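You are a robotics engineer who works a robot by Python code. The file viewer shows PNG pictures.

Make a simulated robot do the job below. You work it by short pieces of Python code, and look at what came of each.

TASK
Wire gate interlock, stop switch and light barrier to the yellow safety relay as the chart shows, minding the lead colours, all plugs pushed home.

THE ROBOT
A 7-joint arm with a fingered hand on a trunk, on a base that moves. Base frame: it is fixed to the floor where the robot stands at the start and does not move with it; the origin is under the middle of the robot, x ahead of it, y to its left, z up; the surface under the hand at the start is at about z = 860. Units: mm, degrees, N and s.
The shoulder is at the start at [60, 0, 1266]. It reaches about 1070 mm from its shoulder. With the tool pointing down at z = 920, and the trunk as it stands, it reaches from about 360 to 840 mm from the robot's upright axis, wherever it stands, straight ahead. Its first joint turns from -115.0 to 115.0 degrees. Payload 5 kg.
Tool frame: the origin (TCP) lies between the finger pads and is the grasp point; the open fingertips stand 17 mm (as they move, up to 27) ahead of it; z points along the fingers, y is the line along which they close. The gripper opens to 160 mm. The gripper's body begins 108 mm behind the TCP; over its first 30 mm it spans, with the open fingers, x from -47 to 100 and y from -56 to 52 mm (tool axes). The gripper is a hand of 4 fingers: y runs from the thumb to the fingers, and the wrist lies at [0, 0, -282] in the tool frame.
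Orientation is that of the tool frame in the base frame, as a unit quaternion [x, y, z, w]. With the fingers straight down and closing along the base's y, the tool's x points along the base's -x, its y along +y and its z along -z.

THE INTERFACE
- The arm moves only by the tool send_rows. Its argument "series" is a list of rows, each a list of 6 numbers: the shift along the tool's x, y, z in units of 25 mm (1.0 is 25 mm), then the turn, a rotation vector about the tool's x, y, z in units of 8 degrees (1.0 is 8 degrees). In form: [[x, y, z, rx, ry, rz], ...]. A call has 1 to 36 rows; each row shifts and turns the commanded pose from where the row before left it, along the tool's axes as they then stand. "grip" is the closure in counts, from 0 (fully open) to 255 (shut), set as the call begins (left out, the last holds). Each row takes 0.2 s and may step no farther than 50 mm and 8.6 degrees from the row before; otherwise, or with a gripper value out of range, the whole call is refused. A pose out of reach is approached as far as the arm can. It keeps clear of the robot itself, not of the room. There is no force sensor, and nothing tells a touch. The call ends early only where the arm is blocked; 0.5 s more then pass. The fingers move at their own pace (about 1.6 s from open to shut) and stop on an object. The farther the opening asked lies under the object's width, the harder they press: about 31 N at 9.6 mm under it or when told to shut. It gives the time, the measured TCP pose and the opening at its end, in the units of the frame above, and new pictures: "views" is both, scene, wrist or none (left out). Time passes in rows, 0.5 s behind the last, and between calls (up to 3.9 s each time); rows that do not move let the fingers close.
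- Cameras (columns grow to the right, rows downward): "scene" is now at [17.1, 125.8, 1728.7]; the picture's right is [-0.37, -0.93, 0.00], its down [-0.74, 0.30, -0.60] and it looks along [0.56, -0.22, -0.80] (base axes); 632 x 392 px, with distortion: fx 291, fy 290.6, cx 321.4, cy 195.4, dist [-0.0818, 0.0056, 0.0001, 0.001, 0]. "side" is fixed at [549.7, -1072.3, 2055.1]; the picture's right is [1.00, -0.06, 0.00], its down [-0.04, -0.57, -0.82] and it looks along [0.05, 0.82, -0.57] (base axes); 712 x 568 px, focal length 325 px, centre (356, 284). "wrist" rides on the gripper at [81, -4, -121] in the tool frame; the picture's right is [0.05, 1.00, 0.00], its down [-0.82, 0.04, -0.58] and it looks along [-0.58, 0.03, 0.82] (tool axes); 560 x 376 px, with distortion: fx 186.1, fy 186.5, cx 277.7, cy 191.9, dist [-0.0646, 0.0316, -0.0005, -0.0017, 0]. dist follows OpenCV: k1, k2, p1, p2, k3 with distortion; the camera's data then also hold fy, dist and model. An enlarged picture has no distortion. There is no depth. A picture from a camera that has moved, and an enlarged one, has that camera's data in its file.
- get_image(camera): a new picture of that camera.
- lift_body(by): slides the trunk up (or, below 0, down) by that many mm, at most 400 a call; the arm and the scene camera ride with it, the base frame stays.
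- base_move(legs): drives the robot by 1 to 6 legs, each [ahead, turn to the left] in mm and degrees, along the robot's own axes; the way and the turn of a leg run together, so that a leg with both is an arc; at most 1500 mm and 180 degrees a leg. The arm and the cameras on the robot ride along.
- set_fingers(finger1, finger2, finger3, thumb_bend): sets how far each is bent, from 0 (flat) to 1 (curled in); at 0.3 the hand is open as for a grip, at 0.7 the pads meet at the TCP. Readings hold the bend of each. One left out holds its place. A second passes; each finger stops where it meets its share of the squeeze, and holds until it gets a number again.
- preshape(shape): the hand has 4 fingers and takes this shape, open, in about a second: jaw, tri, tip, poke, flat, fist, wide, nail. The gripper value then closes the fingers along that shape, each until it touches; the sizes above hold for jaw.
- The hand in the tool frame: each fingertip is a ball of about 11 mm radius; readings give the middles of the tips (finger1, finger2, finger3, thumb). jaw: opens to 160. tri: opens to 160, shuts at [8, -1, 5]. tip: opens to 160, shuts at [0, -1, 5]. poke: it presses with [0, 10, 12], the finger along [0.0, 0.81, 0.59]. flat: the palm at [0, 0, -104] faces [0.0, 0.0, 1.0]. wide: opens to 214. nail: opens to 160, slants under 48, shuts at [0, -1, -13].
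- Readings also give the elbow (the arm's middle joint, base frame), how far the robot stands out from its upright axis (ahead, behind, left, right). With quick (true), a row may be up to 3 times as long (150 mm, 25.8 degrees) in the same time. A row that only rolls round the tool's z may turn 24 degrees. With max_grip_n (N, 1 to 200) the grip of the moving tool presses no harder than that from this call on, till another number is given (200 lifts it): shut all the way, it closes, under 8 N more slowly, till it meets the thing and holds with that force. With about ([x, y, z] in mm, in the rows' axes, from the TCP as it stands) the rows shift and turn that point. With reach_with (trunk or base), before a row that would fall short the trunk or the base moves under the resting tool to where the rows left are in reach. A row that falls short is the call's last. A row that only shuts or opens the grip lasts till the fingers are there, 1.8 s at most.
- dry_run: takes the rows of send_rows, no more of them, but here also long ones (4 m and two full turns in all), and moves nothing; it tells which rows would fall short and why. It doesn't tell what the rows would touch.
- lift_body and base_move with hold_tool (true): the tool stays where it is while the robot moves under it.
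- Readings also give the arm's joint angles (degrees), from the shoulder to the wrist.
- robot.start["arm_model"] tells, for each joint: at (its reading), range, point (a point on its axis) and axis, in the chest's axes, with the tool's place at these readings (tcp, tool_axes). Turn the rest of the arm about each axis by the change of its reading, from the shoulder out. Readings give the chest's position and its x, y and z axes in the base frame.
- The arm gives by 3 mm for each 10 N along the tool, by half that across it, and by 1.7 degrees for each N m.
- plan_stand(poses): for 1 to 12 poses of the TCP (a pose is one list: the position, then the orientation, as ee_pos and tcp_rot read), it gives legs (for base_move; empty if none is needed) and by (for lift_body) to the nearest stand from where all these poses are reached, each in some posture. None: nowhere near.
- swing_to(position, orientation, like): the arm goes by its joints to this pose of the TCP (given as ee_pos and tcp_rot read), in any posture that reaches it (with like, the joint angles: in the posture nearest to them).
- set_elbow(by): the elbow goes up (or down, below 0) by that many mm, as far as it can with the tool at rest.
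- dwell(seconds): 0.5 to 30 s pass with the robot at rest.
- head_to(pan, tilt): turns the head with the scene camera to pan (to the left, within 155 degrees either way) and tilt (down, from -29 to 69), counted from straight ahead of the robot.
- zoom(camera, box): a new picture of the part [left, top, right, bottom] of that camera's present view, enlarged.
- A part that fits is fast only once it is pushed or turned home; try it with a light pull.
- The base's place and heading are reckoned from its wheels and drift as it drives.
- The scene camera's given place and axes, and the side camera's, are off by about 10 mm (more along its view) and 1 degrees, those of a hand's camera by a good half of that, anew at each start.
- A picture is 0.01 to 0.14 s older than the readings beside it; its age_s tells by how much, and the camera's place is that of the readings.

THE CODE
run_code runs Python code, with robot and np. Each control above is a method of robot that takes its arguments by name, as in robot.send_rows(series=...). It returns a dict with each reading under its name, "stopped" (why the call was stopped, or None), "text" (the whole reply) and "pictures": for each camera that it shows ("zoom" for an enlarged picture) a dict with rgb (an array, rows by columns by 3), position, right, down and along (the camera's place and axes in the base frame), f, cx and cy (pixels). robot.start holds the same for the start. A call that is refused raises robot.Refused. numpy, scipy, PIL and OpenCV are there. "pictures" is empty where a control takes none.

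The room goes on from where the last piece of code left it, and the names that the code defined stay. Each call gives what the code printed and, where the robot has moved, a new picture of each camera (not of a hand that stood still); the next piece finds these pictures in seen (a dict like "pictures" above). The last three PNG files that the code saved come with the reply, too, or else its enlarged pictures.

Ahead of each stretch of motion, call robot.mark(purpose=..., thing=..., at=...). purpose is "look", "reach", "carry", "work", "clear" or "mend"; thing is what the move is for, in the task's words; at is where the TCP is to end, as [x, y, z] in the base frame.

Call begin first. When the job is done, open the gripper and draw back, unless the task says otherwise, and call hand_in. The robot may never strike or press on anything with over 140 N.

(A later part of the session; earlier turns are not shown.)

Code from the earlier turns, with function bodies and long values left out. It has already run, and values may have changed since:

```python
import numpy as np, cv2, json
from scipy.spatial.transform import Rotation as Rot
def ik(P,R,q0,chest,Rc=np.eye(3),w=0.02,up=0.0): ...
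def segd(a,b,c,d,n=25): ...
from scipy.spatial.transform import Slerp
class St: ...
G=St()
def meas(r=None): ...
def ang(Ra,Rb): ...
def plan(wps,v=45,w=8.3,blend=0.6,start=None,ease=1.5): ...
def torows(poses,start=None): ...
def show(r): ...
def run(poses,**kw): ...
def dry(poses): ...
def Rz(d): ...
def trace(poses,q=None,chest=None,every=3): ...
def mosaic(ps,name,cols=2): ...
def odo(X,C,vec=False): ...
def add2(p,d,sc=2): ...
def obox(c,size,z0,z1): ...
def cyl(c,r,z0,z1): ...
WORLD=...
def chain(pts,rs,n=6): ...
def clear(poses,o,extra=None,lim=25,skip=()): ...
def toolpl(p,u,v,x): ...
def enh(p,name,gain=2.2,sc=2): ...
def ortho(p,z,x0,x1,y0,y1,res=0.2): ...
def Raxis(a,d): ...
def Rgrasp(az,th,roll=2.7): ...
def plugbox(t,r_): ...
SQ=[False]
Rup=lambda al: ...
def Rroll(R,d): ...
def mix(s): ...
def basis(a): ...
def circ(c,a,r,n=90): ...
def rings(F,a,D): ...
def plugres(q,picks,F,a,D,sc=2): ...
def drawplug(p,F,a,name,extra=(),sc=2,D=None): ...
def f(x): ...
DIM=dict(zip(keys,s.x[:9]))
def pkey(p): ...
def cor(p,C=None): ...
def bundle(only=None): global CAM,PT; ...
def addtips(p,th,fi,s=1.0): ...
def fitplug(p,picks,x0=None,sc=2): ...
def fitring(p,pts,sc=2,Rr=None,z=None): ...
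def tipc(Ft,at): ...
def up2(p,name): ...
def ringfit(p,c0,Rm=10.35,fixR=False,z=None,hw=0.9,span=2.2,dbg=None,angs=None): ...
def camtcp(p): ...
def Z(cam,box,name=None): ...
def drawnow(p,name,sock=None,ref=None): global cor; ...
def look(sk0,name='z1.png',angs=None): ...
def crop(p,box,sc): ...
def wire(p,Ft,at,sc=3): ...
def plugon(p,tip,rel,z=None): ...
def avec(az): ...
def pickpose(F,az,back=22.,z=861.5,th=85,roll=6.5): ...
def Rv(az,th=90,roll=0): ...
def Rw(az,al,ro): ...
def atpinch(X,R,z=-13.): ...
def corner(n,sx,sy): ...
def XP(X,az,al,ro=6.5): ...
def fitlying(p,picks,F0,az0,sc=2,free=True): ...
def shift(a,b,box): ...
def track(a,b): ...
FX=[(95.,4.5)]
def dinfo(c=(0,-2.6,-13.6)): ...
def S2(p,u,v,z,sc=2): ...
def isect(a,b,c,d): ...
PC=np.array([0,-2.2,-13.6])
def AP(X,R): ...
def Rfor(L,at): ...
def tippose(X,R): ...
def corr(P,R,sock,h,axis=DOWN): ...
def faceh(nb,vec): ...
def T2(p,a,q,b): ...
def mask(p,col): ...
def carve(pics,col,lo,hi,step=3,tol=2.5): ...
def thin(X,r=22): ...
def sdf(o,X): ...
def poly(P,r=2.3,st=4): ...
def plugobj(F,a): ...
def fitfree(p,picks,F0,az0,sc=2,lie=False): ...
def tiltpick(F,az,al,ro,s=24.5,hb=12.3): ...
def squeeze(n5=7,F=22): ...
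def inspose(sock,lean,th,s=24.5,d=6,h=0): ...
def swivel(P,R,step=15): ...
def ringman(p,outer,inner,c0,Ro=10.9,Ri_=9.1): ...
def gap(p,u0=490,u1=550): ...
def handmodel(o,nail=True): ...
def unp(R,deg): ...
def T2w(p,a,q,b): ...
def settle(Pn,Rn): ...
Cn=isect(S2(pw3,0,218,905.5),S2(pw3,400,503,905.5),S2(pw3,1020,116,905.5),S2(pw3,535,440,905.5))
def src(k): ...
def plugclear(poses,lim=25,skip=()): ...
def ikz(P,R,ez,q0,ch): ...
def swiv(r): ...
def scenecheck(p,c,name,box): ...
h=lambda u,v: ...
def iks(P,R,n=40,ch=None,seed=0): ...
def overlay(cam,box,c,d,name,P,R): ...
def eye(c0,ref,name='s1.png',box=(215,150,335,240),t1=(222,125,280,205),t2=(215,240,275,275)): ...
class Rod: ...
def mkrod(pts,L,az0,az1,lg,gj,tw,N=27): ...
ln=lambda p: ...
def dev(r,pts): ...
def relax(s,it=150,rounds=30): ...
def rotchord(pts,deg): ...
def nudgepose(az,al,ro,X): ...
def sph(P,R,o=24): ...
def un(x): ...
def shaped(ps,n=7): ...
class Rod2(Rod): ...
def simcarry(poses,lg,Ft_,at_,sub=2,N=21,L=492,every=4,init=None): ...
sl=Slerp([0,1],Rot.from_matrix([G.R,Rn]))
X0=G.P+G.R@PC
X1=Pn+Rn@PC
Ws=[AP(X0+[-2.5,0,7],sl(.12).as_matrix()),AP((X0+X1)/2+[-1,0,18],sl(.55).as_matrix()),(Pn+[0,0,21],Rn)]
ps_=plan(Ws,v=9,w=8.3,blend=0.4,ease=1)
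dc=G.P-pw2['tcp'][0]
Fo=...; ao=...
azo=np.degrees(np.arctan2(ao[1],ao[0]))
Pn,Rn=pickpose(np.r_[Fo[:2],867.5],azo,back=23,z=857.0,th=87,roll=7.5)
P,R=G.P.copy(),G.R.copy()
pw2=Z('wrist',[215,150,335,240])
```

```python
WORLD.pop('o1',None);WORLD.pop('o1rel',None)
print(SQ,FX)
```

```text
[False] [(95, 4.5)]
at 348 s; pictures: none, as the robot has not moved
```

```python
SQ[0]=True;FX[0]=(95,4)
print(DIM)
pw=Z('wrist',[215,150,335,240]);up2(pw,'s1.png')
picks=dict(sil=[(398,312),(577,310),(408,560),(564,530)],junc=[(420,533),(455,552),(500,555),(540,541)],front=[(428,608),(458,627),(498,629),(538,612)],back=[(420,345),(460,360),(503,360),(545,346)],pin=[(487,642)])
Ft,at=fitplug(pw,picks);dinfo();drawnow(pw,'s2.png')
print(pw['tcp'][0],G.P)
import linecache
ks=sorted([k for k in linecache.cache if k.startswith('code') or 'code' in k[:8]]);print(len(ks),ks[-5:])
```

```text
{'R': np.float64(7.872565055437962), 'Lc': np.float64(10.228243765485503), 'Lb': np.float64(33.54421298129729), 'Lp': np.float64(9.374950373869874), 'rp': np.float64(2.594488246803522), 'Lr': np.float64(46.75817032562491), 'rr': np.float64(2.6866964600638235), 'L0': np.float64(34.728164870963944), 'r0': np.float64(4.8125290392543745)}
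F tool [-23.567  -1.046  -7.477] axis [-0.999, 0.013, 0.052] theta 87.0 at x=0 [ 0.    -1.35  -8.695] rms 0.11
s -23.9 d [0.3 1.2 4.9]
[750.089 135.423 869.741] [752.416 136.644 871.   ]
270 ['code95', 'code96', 'code97', 'code98', 'code99']
at 348 s; pictures: s1.png, s2.png
```

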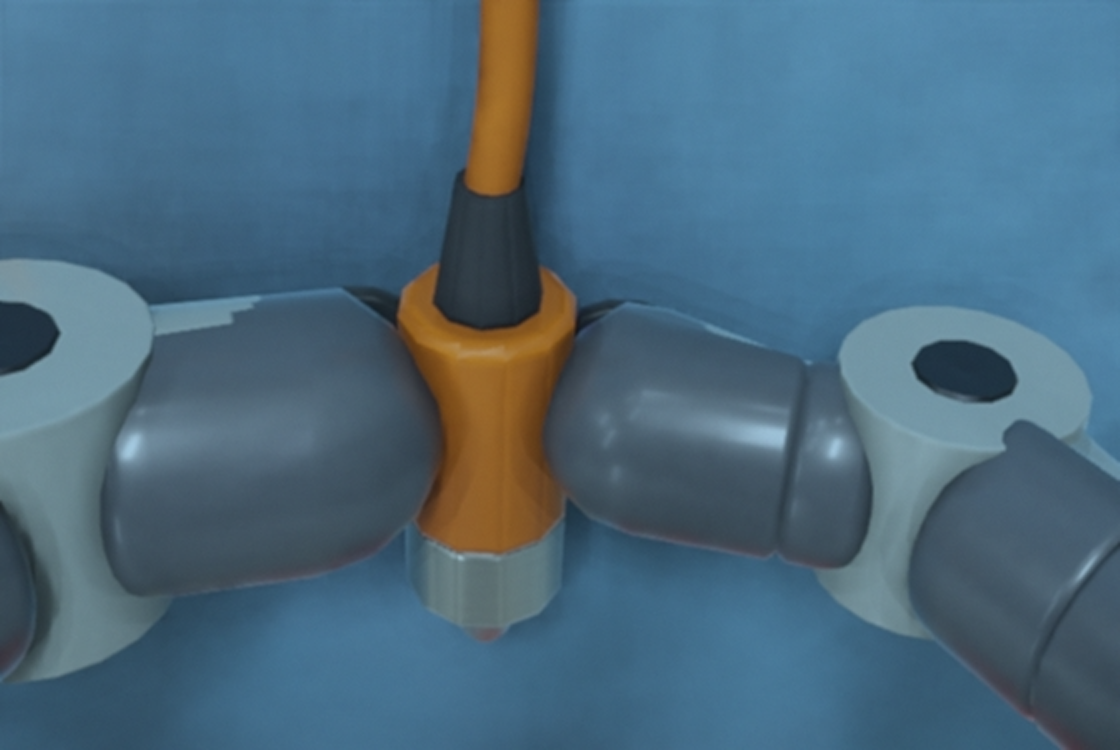

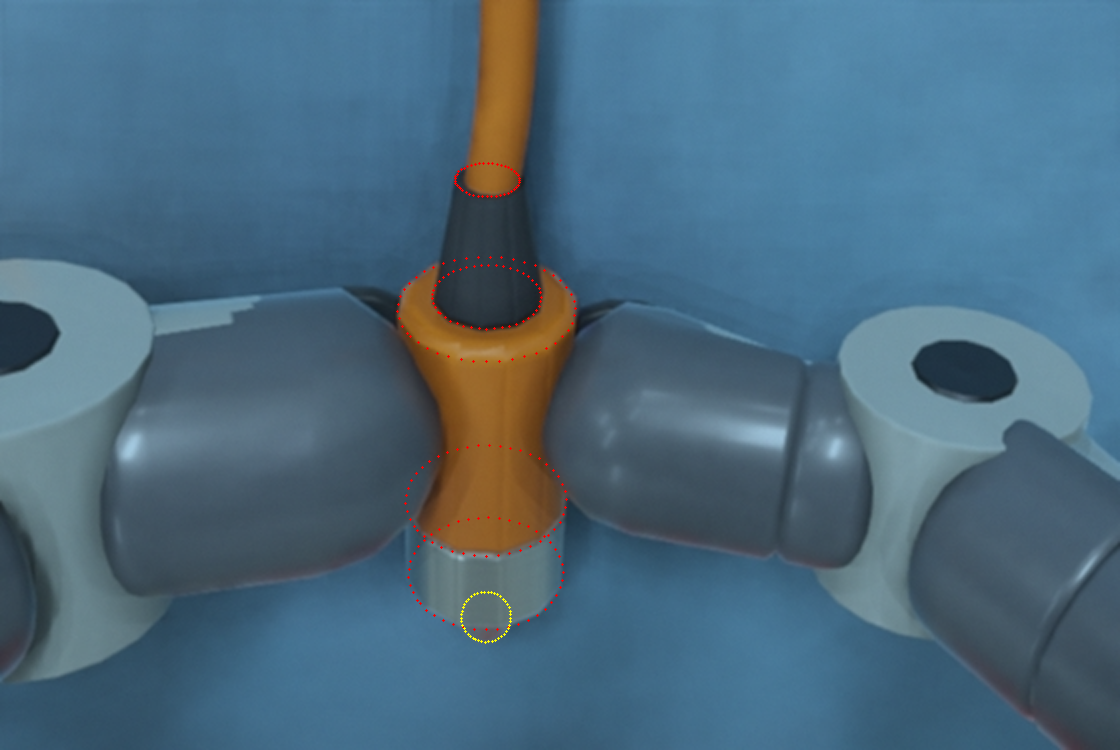

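```python
ks=sorted([k for k in linecache.cache if k.startswith('code')],key=lambda k:int(k[4:]) if k[4:].isdigit() else -1)
print(G.last['fingertips'],G.last['bend'])
for FXv in((95,4),(103,0)):
    FX[0]=FXv;print(FXv)
    for az,al,ro in((225.5,24,11),(225.5,28,11),(222,28,11),(219,28,11),(228,28,11)):
        for s in (4,-7):
            print(az,al,ro,s,end=' ');clear([AP(Cn+avec(41)*s+[0,0,10.5],Rw(az,al,ro))],14,lim=14)
FX[0]=(95,4)
```

```text
[[29.6, 96.1, 3.7], [0.3, 13.3, -11.8], [-30.4, 96.0, 3.3], [-0.2, -18.2, -15.3]] [0.26, 0.73, 0.26, 0.88]
(95, 4)
225.5 24 11 4 [(('thumb', 'redbox'), (0.2, 0)), (('f2', 'redbox'), (6.2, 0)), (('f1', 'key'), (8.8, 0)), (('f3', 'plugA'), (10.4, 0))]
225.5 24 11 -7 [(('f3', 'plugA'), (-0.6, 0)), (('f3', 'gcab'), (5.7, 0)), (('thumb', 'redbox'), (6.9, 0)), (('f2', 'redbox'), (11.9, 0)), (('f1', 'relay'), (12.2, 0))]
225.5 28 11 4 [(('thumb', 'redbox'), (0.1, 0)), (('f1', 'key'), (4.7, 0)), (('f2', 'redbox'), (6.3, 0)), (('f3', 'plugA'), (10.2, 0))]
225.5 28 11 -7 [(('f3', 'plugA'), (-0.8, 0)), (('f3', 'gcab'), (4.6, 0)), (('thumb', 'redbox'), (6.9, 0)), (('f1', 'relay'), (10.5, 0)), (('f2', 'redbox'), (11.9, 0)), (('f1', 'key'), (12.2, 0))]
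222 28 11 4 [(('thumb', 'redbox'), (-0.4, 0)), (('f3', 'plugA'), (4.3, 0)), (('f2', 'redbox'), (6.9, 0)), (('f1', 'key'), (8.1, 0)), (('f3', 'gcab'), (9.5, 0)), (('f1', 'relay'), (12.9, 0))]
222 28 11 -7 [(('f3', 'plugA'), (-6.6, 0)), (('f3', 'gcab'), (-0.7, 0)), (('f1', 'relay'), (5.2, 0)), (('thumb', 'redbox'), (6.2, 0)), (('f2', 'redbox'), (12.6, 0))]
219 28 11 4 [(('thumb', 'redbox'), (-0.9, 0)), (('f3', 'plugA'), (-0.4, 0)), (('f3', 'gcab'), (5.0, 0)), (('f2', 'redbox'), (7.3, 0)), (('f1', 'relay'), (8.5, 0)), (('f1', 'key'), (10.5, 0))]
219 28 11 -7 [(('f3', 'plugA'), (-10.9, 0)), (('f3', 'gcab'), (-4.4, 0)), (('f1', 'relay'), (0.8, 0)), (('thumb', 'redbox'), (5.6, 0)), (('f2', 'redbox'), (13.2, 0))]
228 28 11 4 [(('thumb', 'redbox'), (0.5, 0)), (('f1', 'key'), (2.8, 0)), (('f2', 'redbox'), (5.9, 0))]
228 28 11 -7 [(('f3', 'plugA'), (3.5, 0)), (('thumb', 'redbox'), (7.3, 0)), (('f3', 'gcab'), (8.7, 0)), (('f1', 'key'), (9.8, 0)), (('f2', 'redbox'), (11.4, 0))]
(103, 0)
225.5 24 11 4 [(('thumb', 'redbox'), (0.2, 0)), (('f2', 'redbox'), (6.2, 0)), (('f1', 'key'), (8.8, 0)), (('f3', 'plugA'), (13.4, 0))]
225.5 24 11 -7 [(('f3', 'plugA'), (2.8, 0)), (('thumb', 'redbox'), (6.9, 0)), (('f3', 'gcab'), (7.4, 0)), (('f1', 'relay'), (9.8, 0)), (('f2', 'redbox'), (11.9, 0))]
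225.5 28 11 4 [(('thumb', 'redbox'), (0.1, 0)), (('f1', 'key'), (4.7, 0)), (('f2', 'redbox'), (6.3, 0)), (('f3', 'plugA'), (13.4, 0))]
225.5 28 11 -7 [(('f3', 'plugA'), (2.8, 0)), (('thumb', 'redbox'), (6.9, 0)), (('f3', 'gcab'), (7.0, 0)), (('f1', 'relay'), (7.9, 0)), (('f2', 'redbox'), (11.9, 0)), (('f1', 'key'), (12.2, 0))]
222 28 11 4 [(('thumb', 'redbox'), (-0.4, 0)), (('f3', 'plugA'), (6.8, 0)), (('f2', 'redbox'), (6.9, 0)), (('f1', 'key'), (8.1, 0)), (('f1', 'relay'), (9.9, 0)), (('f3', 'gcab'), (11.0, 0))]
222 28 11 -7 [(('f3', 'plugA'), (-3.7, 0)), (('f3', 'gcab'), (0.4, 0)), (('f1', 'relay'), (2.5, 0)), (('thumb', 'redbox'), (6.2, 0)), (('f2', 'redbox'), (12.6, 0))]
219 28 11 4 [(('thumb', 'redbox'), (-0.9, 0)), (('f3', 'plugA'), (1.3, 0)), (('f1', 'relay'), (5.4, 0)), (('f3', 'gcab'), (5.4, 0)), (('f2', 'redbox'), (7.3, 0)), (('f1', 'key'), (10.5, 0))]
219 28 11 -7 [(('f3', 'plugA'), (-9.3, 0)), (('f3', 'gcab'), (-5.2, 0)), (('f1', 'relay'), (-1.6, 0)), (('thumb', 'redbox'), (5.6, 0)), (('f2', 'redbox'), (13.2, 0))]
228 28 11 4 [(('thumb', 'redbox'), (0.5, 0)), (('f1', 'key'), (2.8, 0)), (('f2', 'redbox'), (5.9, 0))]
228 28 11 -7 [(('thumb', 'redbox'), (7.3, 0)), (('f3', 'plugA'), (7.5, 0)), (('f1', 'key'), (9.8, 0)), (('f2', 'redbox'), (11.4, 0)), (('f3', 'gcab'), (11.7, 0)), (('f1', 'relay'), (12.0, 0))]
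at 348 s; pictures: none, as the robot has not moved
```

```python
def cl(P,R,names,o=14):
    H=handmodel(o);out={}
    for hn,sp in H.items():
        X=np.array([s[0] for s in sp])@R.T+P;rr=np.array([s[1] for s in sp])
        for wn in names: out[wn]=min(out.get(wn,99),(sdf(WORLD[wn],X)-rr).min())
    return out
names=['key','keyblock','plugA','gcab','relay','redbox']
for s,hg in((3,14),(-1,11.5),(-7,10)):
    best=[]
    for az in range(224,242,2):
        for al in(20,24,28):
            for ro in(8,11,14,17):
                m=99;rb=99
                for FXv in((95,4),(103,0)):
                    FX[0]=FXv;o=cl(*AP(Cn+avec(az-180)*s+[0,0,hg],Rw(az,al,ro)),names);rb=min(rb,o.pop('redbox'));m=min(m,min(o.values()))
                best.append((round(m,1),az,al,ro,round(rb,1)))
    for al in(20,24,28): print(s,al,sorted([b for b in best if b[2]==al],reverse=True)[:5])
FX[0]=(95,4)
```

```text
3 20 [(np.float64(14.4), 228, 20, 17, np.float64(-0.4)), (np.float64(14.0), 228, 20, 14, np.float64(0.2)), (np.float64(13.5), 230, 20, 17, np.float64(-0.2)), (np.float64(12.9), 228, 20, 11, np.float64(0.8)), (np.float64(12.3), 230, 20, 14, np.float64(0.4))]
3 24 [(np.float64(12.6), 228, 24, 17, np.float64(0.2)), (np.float64(11.2), 226, 24, 17, np.float64(0.1)), (np.float64(10.9), 228, 24, 14, np.float64(0.8)), (np.float64(10.7), 230, 24, 17, np.float64(0.3)), (np.float64(10.3), 226, 24, 14, np.float64(0.6))]
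3 28 [(np.float64(11.0), 226, 28, 17, np.float64(0.7)), (np.float64(9.6), 226, 28, 14, np.float64(1.2)), (np.float64(9.1), 228, 28, 17, np.float64(0.8)), (np.float64(8.7), 224, 28, 17, np.float64(0.5)), (np.float64(7.6), 228, 28, 14, np.float64(1.4))]
-1 20 [(np.float64(13.6), 230, 20, 14, np.float64(2.8)), (np.float64(13.5), 230, 20, 17, np.float64(2.2)), (np.float64(12.8), 232, 20, 17, np.float64(2.2)), (np.float64(12.1), 230, 20, 11, np.float64(3.4)), (np.float64(11.7), 232, 20, 14, np.float64(2.9))]
-1 24 [(np.float64(11.7), 230, 24, 17, np.float64(2.7)), (np.float64(10.0), 232, 24, 17, np.float64(2.7)), (np.float64(10.0), 230, 24, 14, np.float64(3.3)), (np.float64(10.0), 228, 24, 17, np.float64(2.7)), (np.float64(9.8), 228, 24, 11, np.float64(3.9))]
-1 28 [(np.float64(10.0), 228, 28, 17, np.float64(2.8)), (np.float64(8.4), 228, 28, 14, np.float64(3.3)), (np.float64(8.1), 230, 28, 17, np.float64(3.0)), (np.float64(7.1), 226, 28, 17, np.float64(2.4)), (np.float64(6.7), 230, 28, 14, np.float64(3.6))]
-7 20 [(np.float64(14.7), 234, 20, 17, np.float64(6.1)), (np.float64(13.6), 234, 20, 14, np.float64(6.5)), (np.float64(12.7), 236, 20, 17, np.float64(6.2)), (np.float64(11.4), 236, 20, 14, np.float64(6.6)), (np.float64(11.4), 232, 20, 14, np.float64(6.4))]
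-7 24 [(np.float64(11.9), 234, 24, 17, np.float64(6.0)), (np.float64(10.9), 232, 24, 14, np.float64(6.4)), (np.float64(10.8), 232, 24, 17, np.float64(5.9)), (np.float64(10.8), 232, 24, 11, np.float64(6.9)), (np.float64(9.9), 234, 24, 14, np.float64(6.5))]
-7 28 [(np.float64(9.9), 232, 28, 17, np.float64(5.9)), (np.float64(8.6), 232, 28, 14, np.float64(6.4)), (np.float64(8.2), 234, 28, 17, np.float64(6.0)), (np.float64(7.5), 230, 28, 17, np.float64(5.8)), (np.float64(7.2), 230, 28, 11, np.float64(6.7))]
at 348 s; pictures: none, as the robot has not moved
```

```python
Rh=Rw(228,22,12);Xc=Cn+avec(46)*3
W23=[(G.P+[0,-3,35.],G.R),XP([762,75,968],262,10,9),XP([752,0,985],242,17,11),AP(Xc+[2,2,44],Rh)]
p23=plan(W23,v=28,w=8.3,blend=0.8,ease=2);print(len(p23));clear(p23[1:],14,lim=25);plugclear(p23[1:]);q=trace(p23,every=3);dry(p23)
```

```text
12
[(('f1', 'key'), (19.7, 7)), (('f3', 'gcab'), (20.9, 10)), (('f1', 'keyblock'), (22.6, 8))]
plug []
0 [752. 136. 877.] [-10.  44.  10. 119. -52.  18.  51.] e0.0 elb [ 576.   57. 1515.] card 183
3 [759.  97. 935.] [ -8.  36.  10. 120. -48.  28.  50.] e0.0 elb [ 543.   43. 1552.] card 174
6 [758.  27. 965.] [ -7.  34.   7. 119. -51.  40.  59.] e0.0 elb [ 531.   35. 1563.] card 151
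9 [739. -45. 950.] [ -4.  38.   4. 116. -52.  47.  69.] e0.0 elb [ 552.   24. 1545.] card 135
11 [731. -67. 938.] [ -3.  40.   3. 115. -52.  48.  72.] e0.0 elb [ 564.   19. 1534.] card 135
12 every row is in reach
fingertips at the last pose, as now bent (base frame): [[819.0, -112.0, 941.0], [740.0, -70.0, 950.0], [779.0, -150.0, 964.0], [718.0, -48.0, 947.0]]
at 348 s; pictures: scene, wrist, side
```

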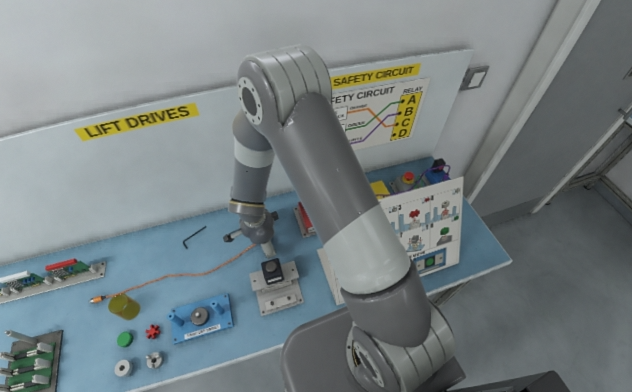

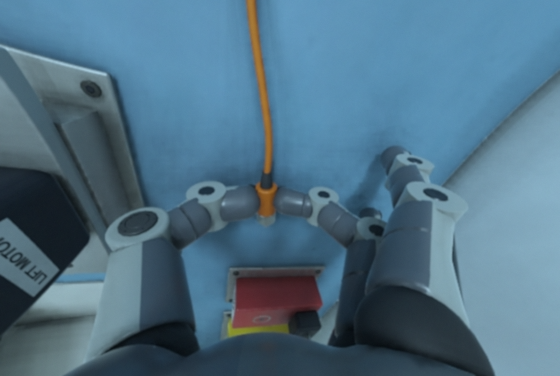

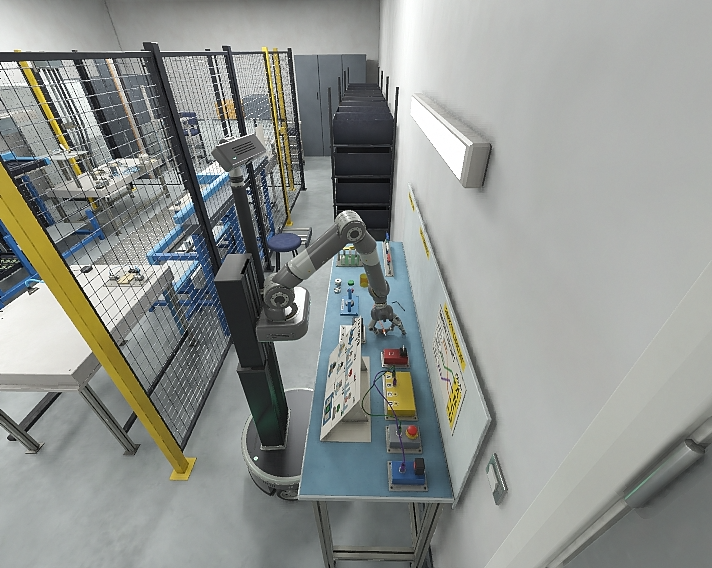

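```python
robot.mark(purpose='carry',thing='orange plug to relay socket C, by way of the red box corner',at=[float(a) for a in W23[-1][0]])
pref=pw;r=run(p23);swiv(r)
pw2=Z('wrist',[215,150,335,240]);print(shift(pref,pw2,(205,95,280,180)),shift(pref,pw2,(205,270,280,310)),pw2['tcp'][0])
pw3=Z('wrist',[215,100,335,190]);up2(pw3,'s1.png')
pd=Z('side',[355,320,435,390],'s2.png')
```

```text
t 351.0 stopped None P [728.8 -69.3 937.1] err [-2.017 -2.338 -0.523] rot err [-0.06, 0.37, -0.17] w 9.1 bend [0.27, 0.73, 0.26, 0.88] 
 tips [[29.8, 95.1, 4.1], [0.3, 14.0, -11.9], [-29.9, 95.0, 5.0], [-0.2, -18.2, -15.3]] q [-8.5, 40.4, -3.3, 115.5, -46.6, 45.4, 68.5] elb [562.2, 39.1, 1536.2] chest [226.1, -0.7, 1265.7]
elbow [562.2, 39.1, 1536.2] forearm axis-card 166 (radius 45)
(1.5, 0.5, 0.53) (-20.0, -4.75, 0.4) [726.757 -69.355 935.953]
at 351 s; pictures: scene, wrist, side, s1.png, s2.png
```

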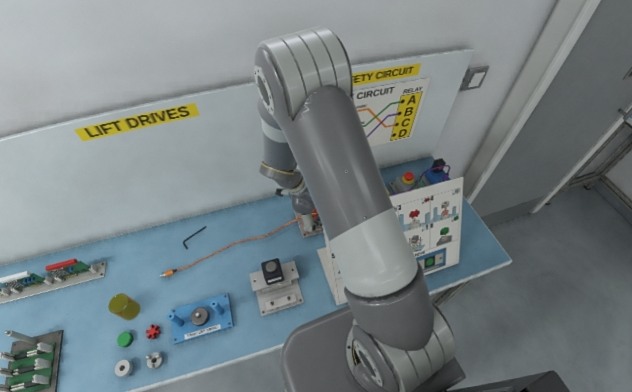

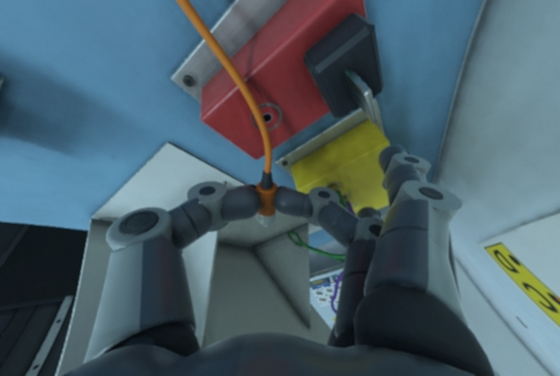

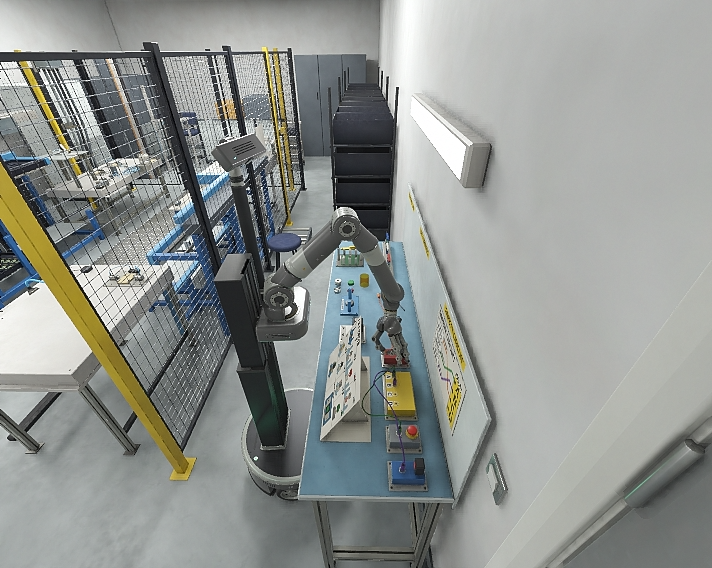

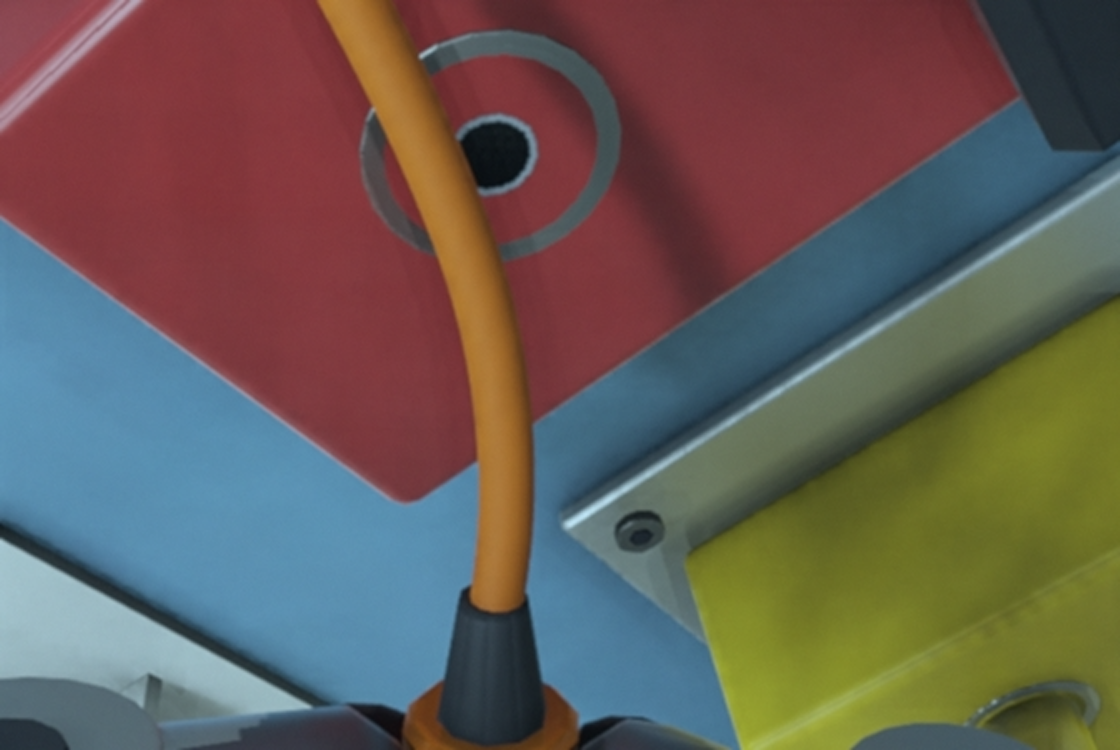

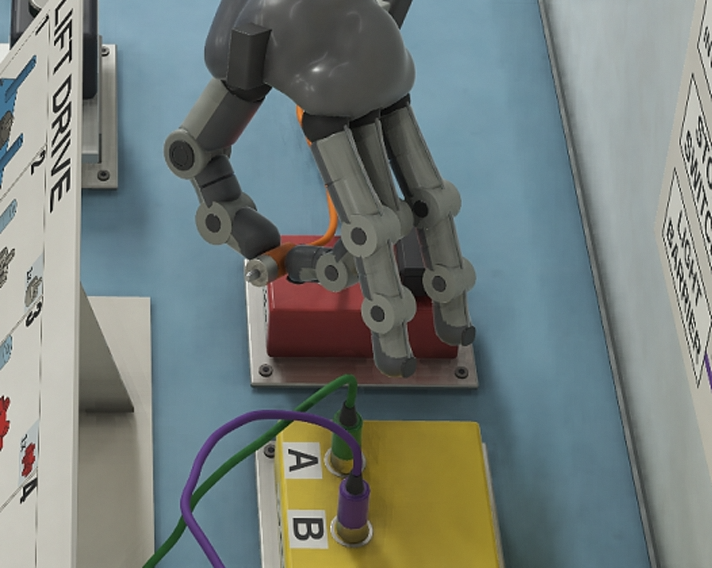

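```python
e=[S2(pw3,*x,905.5) for x in[(1,218),(390,496),(1018,100),(535,425)]];c=isect(*e);print('corner',c,Cn)
print('red socket',ringfit(pw3,[761,-38.3,905.5],Rm=10.0,fixR=True),ringfit(pw3,[761,-38.3,905.5],Rm=10.0,fixR=False))
P,R=pw2['tcp'];dc=G.P-P;print('dc',dc,'pinch',P+R@PC,'along',(P+R@PC-c)@avec(48),'lat',(P+R@PC-c)@avec(138),'axis',(R@at).round(3).tolist())
print('rear centre',P+R@(Ft-at*DIM['Lb']))
up2(pw2,'s1.png');drawnow(pw2,'s1.png')
```

```text
corner [725.537 -63.444 905.5  ] [726.594 -64.14  905.5  ]
red socket (array([760.436, -37.597, 906.037]), 10.0, 67, 0.046) (array([760.245, -37.954, 905.5  ]), 10.045, 68, 0.05)
dc [4.06  2.393 1.67 ] pinch [726.696 -62.351 947.817] along 1.5875616276929443 lat -0.1303929652249176 axis [-0.673, -0.663, 0.327]
rear centre [733.454 -58.319 940.303]
at 351 s; pictures: s1.png
```

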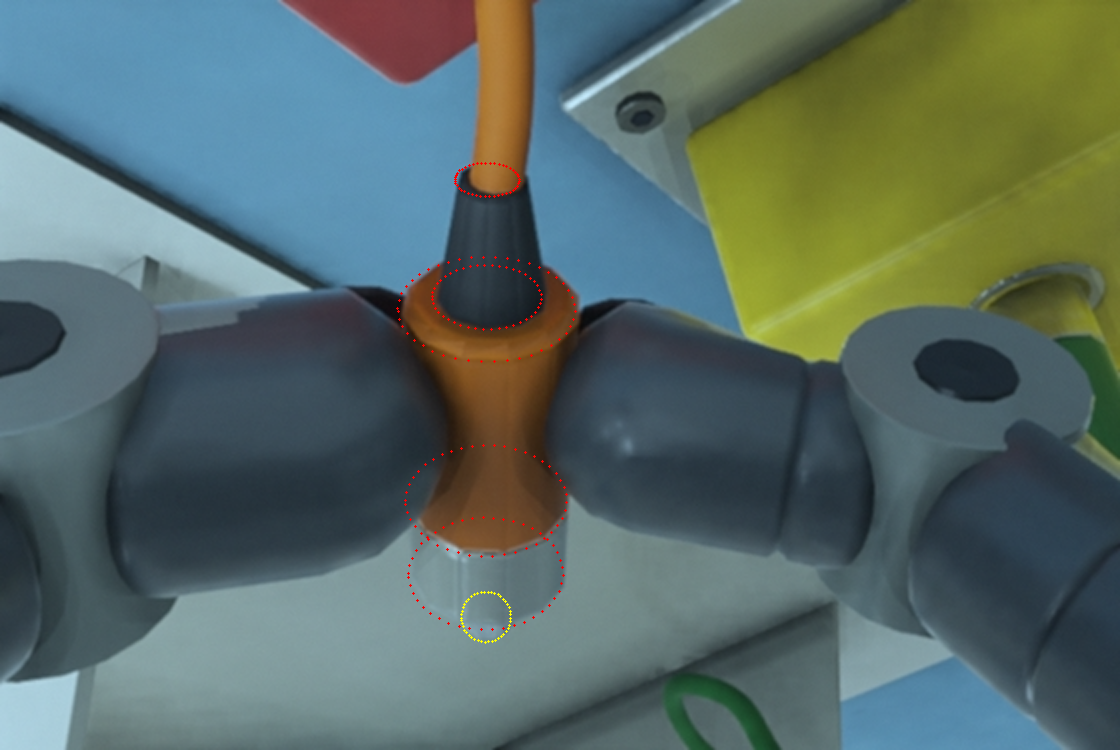

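```python
Cq=c.copy();Xs=Cq+dc+avec(47)*4.0+avec(137)*0.3
R1=Rw(228,22,12);R2=Rw(229,24,12);R3=Rw(230.5,25,12)
robot.mark(purpose='work',thing='orange plug, tilted in the pinch on the box corner',at=[float(a) for a in AP(Xs+avec(227)*10+[0,0,8],R3)[0]])
r=run(plan([AP(Xs+[0,0,27],R1),AP(Xs+[0,0,15.5],R1)],v=11,blend=0.3,ease=1.2))
pref=pw2
r=run([AP(Xs+[0,0,15],R1)]+plan([AP(Xs+avec(227)*0.7+[0,0,9.0],R2),AP(Xs+avec(227)*6+[0,0,7.0],R3)],v=2.2,w=2.7,blend=0.4,ease=0),max_grip_n=4)
pw2=Z('wrist',[215,150,335,240]);up2(pw2,'s1.png');print(pw2['tcp'][0])
pd=Z('side',[375,335,435,385],'s2.png')
```

```text
t 352.2 stopped None P [729.6 -64.7 910.4] err [-2.644  0.201 -0.393] rot err [-0.07, 0.41, -0.02] w 9.1 bend [0.27, 0.73, 0.26, 0.88] 
 tips [[29.8, 95.1, 4.1], [0.3, 14.0, -11.9], [-29.9, 95.0, 5.0], [-0.2, -18.2, -15.3]] q [-9.5, 44.2, -3.9, 114.3, -46.7, 42.9, 71.2] elb [581.3, 45.3, 1518.4] chest [226.1, -0.8, 1265.7]
t 354.0 stopped None P [729.  -66.9 906.7] err [1.005 2.843 4.129] rot err [0.26, -0.08, -0.24] w 12.0 bend [0.2, 0.72, 0.21, 0.89] 
 tips [[29.8, 102.7, -0.6], [0.1, 16.3, -10.6], [-30.5, 103.4, 0.8], [-0.1, -17.9, -17.0]] q [-9.9, 45.6, -3.5, 113.5, -49.5, 44.7, 71.5] elb [587.1, 50.1, 1509.4] chest [225.6, -0.6, 1266.1]
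[726.305 -68.772 904.313]
at 354 s; pictures: scene, wrist, side, s1.png, s2.png
```

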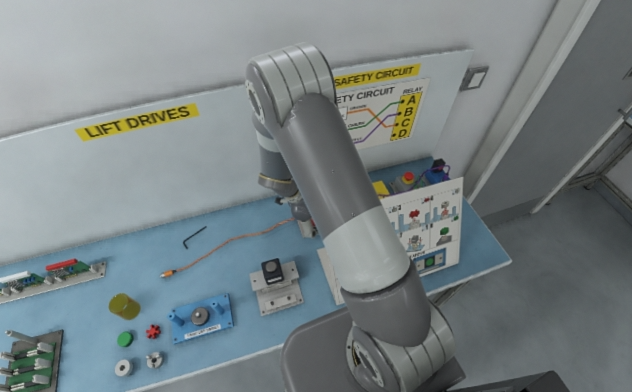

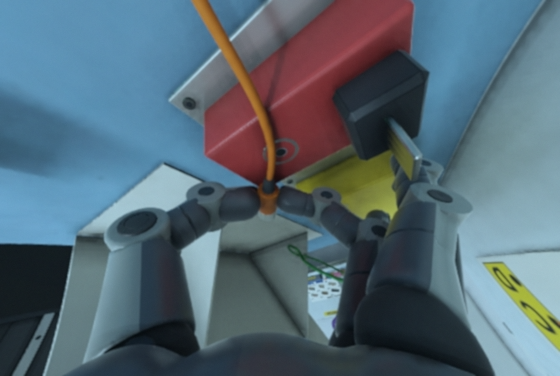

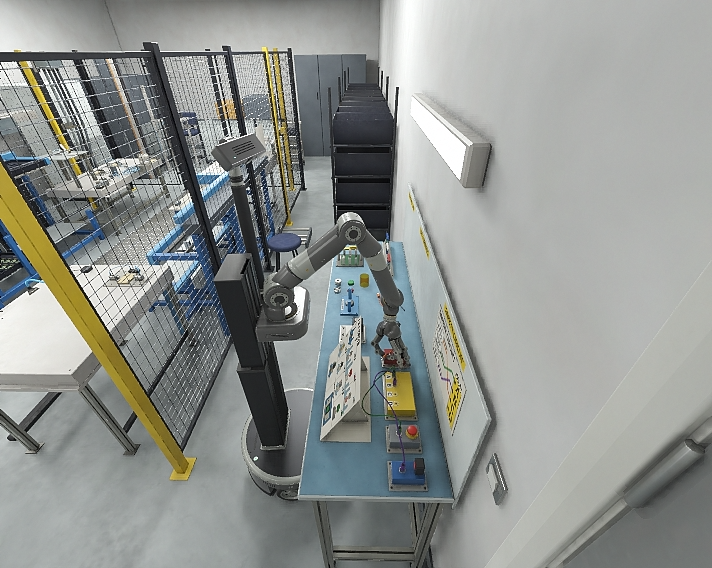

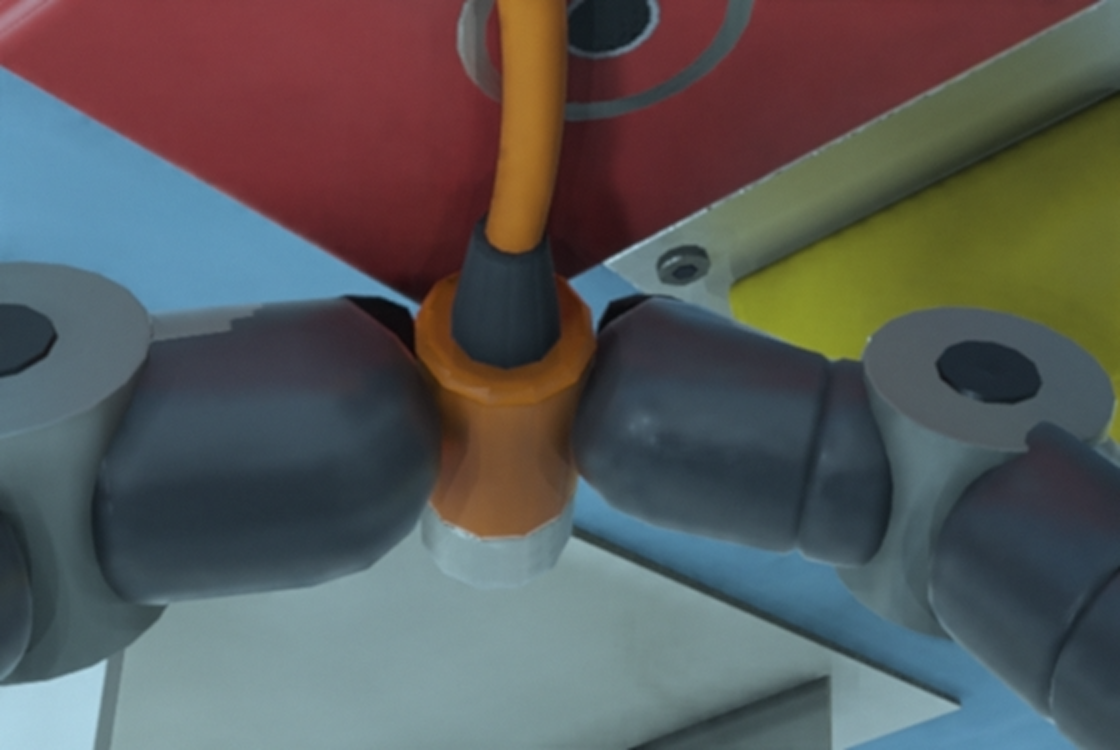

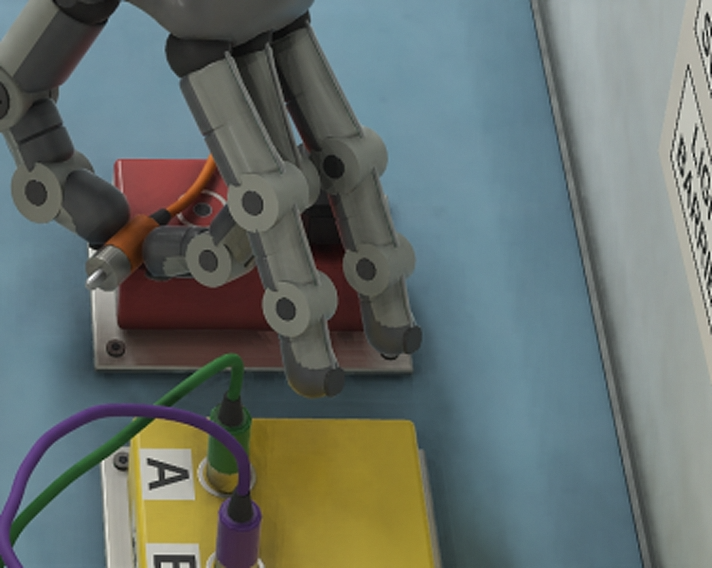

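```python
picks=dict(sil=[(415,340),(596,335),(421,525),(576,505)],junc=[(432,507),(462,531),(492,537),(528,534),(560,515)],front=[(424,545),(447,573),(485,586),(522,585),(556,563)],back=[(440,380),(472,400),(515,406),(558,399)],rel=[(516,253),(488,238),(544,240)],rel0=[(505,367),(460,345),(553,348)])
Ft,at=fitplug(pw2,picks,[-26,-1,2,.4,0]);dinfo((0,-0.8,-13.8));drawnow(pw2,'s1.png')
e=[S2(pw2,*x,905.5) for x in[(1,67),(418,304),(1100,5),(570,279)]];c=isect(*e)
P,R=pw2['tcp'];print('corner',c,'pinch',P+R@PC,'along',(P+R@PC-c)@avec(47),'lat',(P+R@PC-c)@avec(137),'axis',(R@at).round(3).tolist())
rc=P+R@(Ft-at*DIM['Lb']);print('rear centre',rc,'along',(rc-c)@avec(47),'lat',(rc-c)@avec(137))
FX[0]=(103,0);clear([(P,R),meas()],14,lim=20)
```

```text
F tool [-19.429  -0.14   -3.958] axis [-0.939, -0.019, 0.344] theta 69.9 at x=0 [  0.      0.247 -11.068] rms 0.16
s -21.6 d [0.9 1.1 2.4]
corner [726.394 -62.909 905.5  ] pinch [726.328 -61.394 915.948] along 1.0621785178376508 lat 1.0818239878512432 axis [-0.665, -0.743, 0.074]
rear centre [736.404 -54.498 913.249] along 12.978325129096843 lat -1.5845069127107483
[(('thumb', 'redbox'), (1.1, 1)), (('f2', 'redbox'), (4.5, 1)), (('f1', 'key'), (4.6, 1)), (('f1', 'keyblock'), (16.9, 0)), (('f3', 'plugA'), (19.3, 0))]
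at 354 s; pictures: s1.png
```

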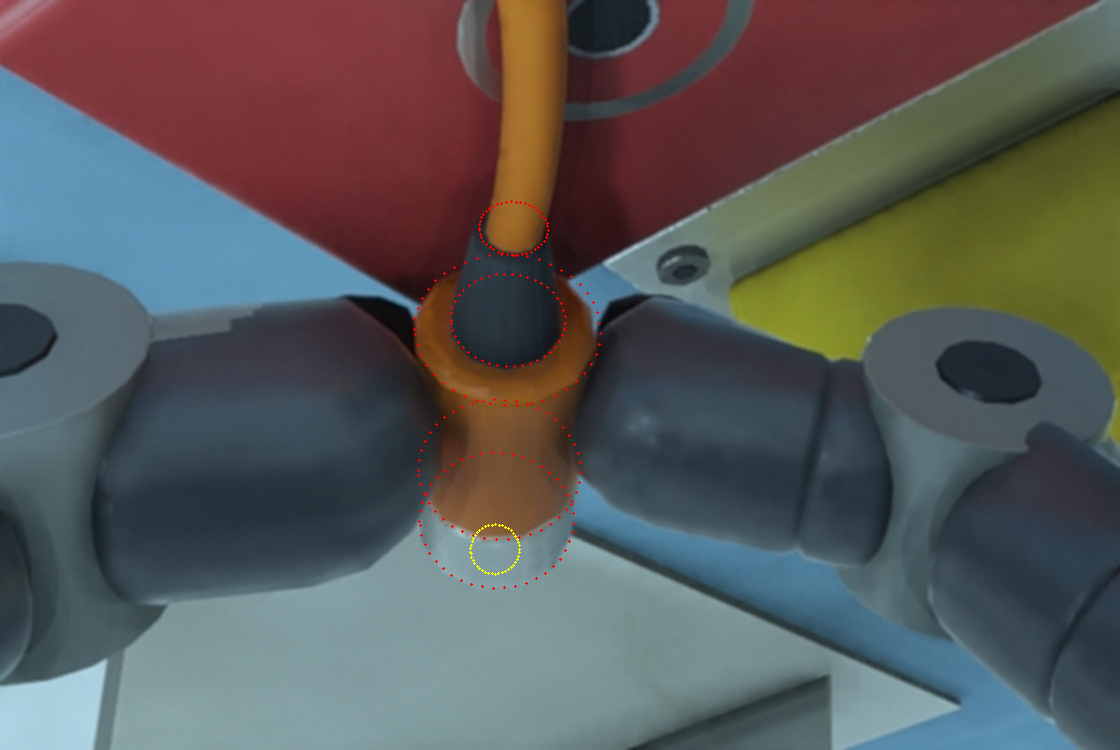

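```python
pref=pw2
X0=G.P+G.R@PC;R4=Rw(230.5,27,12)
r=run(plan([AP(X0+avec(226)*8.5+[0,0,0.2],R4)],v=2.2,w=2.7,blend=0,ease=0))
pw2=Z('wrist',[215,150,335,240]);up2(pw2,'s1.png');print(pw2['tcp'][0]);print(shift(pref,pw2,(222,110,285,195)),shift(pref,pw2,(212,255,285,295)))
pd=Z('side',[375,335,435,385],'s2.png')
```

```text
t 355.4 stopped None P [720.9 -75.  902.4] err [-0.886  1.159 -0.575] rot err [0.04, -0.09, -0.07] w 10.6 bend [0.19, 0.73, 0.19, 0.57] 
 tips [[29.7, 104.2, 0.0], [-0.1, 13.7, -12.3], [-29.7, 104.6, -0.4], [-0.5, -18.8, -15.3]] q [-10.6, 46.5, -4.5, 113.6, -50.3, 45.8, 71.8] elb [589.9, 52.5, 1504.1] chest [225.7, -0.9, 1266.1]
[718.608 -75.97  902.265]
(1.0, 20.0, 0.22) (-5.5, 2.75, 0.77)
at 355 s; pictures: scene, wrist, side, s1.png, s2.png
```

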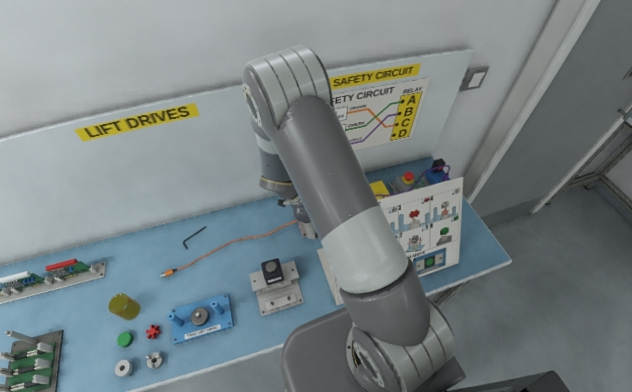

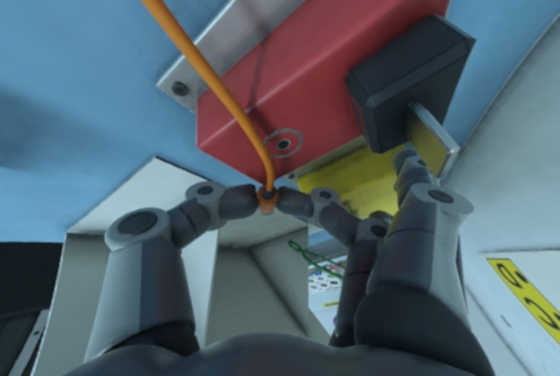

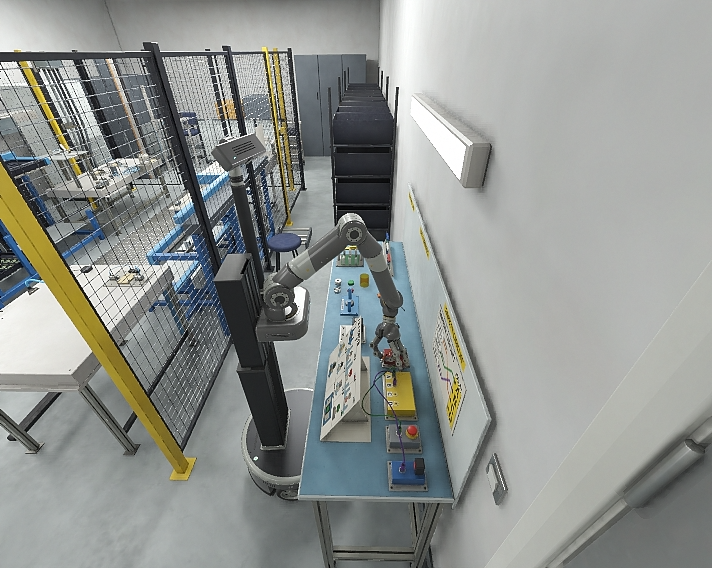

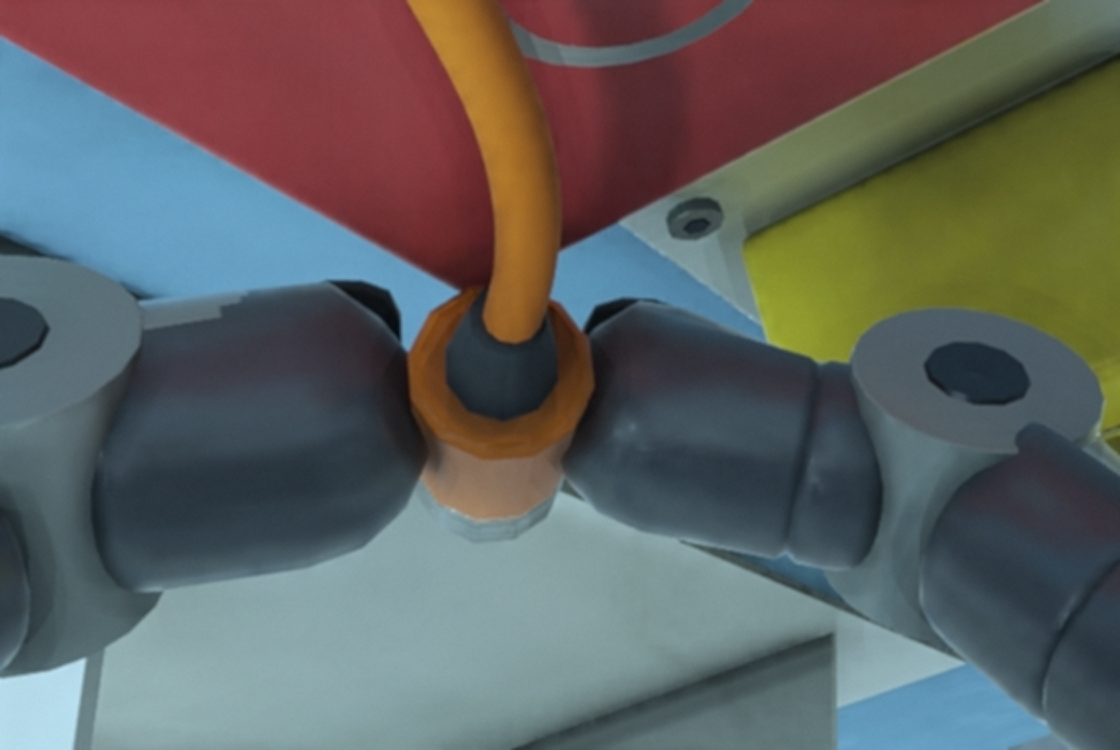

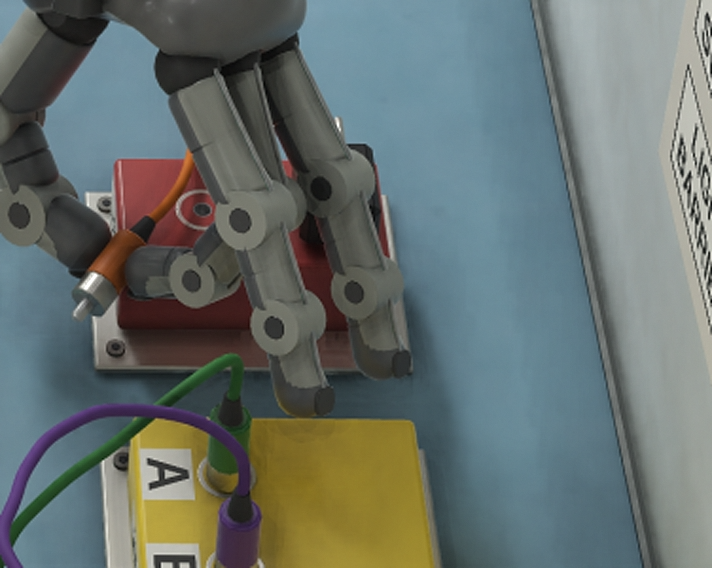

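```python
picks=dict(back=[(409,385),(428,432),(465,455),(513,461),(560,444),(585,408),(595,378),(585,335),(418,335),(445,301),(558,303)],junc=[(432,497),(450,511),(480,521),(520,517),(550,503)],front=[(422,497),(443,528),(478,542),(517,538),(547,516)],rel=[(514,344),(486,325),(543,328)],rel0=[(503,419),(446,372),(557,372),(468,408),(540,405)])
Ft,at=fitplug(pw2,picks,[-18,-1,4,.7,0]);dinfo((0,-2.4,-13.8));drawnow(pw2,'s1.png')
e=[S2(pw2,*x,905.5) for x in[(1,37),(455,289),(1040,3),(565,245)]];c=isect(*e)
P,R=pw2['tcp'];print('corner',c,'pinch',P+R@PC,'along',(P+R@PC-c)@avec(47),'lat',(P+R@PC-c)@avec(137),'axis',(R@at).round(3).tolist())
F_=P+R@Ft;a_=R@at;w_=c-F_;print('corner: behind face %.1f, off axis %.1f'%(-w_@a_,np.linalg.norm(w_-a_*(w_@a_))))
clear([(P,R),meas()],14,lim=20)
```

```text
F tool [-17.841  -1.092   1.841] axis [-0.808, -0.037, 0.588] theta 54.0 at x=0 [  0.     -0.273 -11.131] rms 0.21
s -23.6 d [1.2 2.2 1.8]
corner [725.297 -61.615 905.5  ] pinch [718.887 -68.252 913.673] along -9.225601774094049 lat 0.16086698483800543 axis [-0.631, -0.758, -0.165]
corner: behind face 31.2, off axis 8.2
[(('thumb', 'redbox'), (7.0, 1)), (('f1', 'key'), (7.7, 1)), (('f2', 'redbox'), (8.6, 1)), (('f3', 'plugA'), (9.8, 0)), (('f3', 'gcab'), (14.1, 0)), (('f1', 'relay'), (16.8, 0)), (('f1', 'keyblock'), (17.3, 1))]
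at 355 s; pictures: s1.png
```

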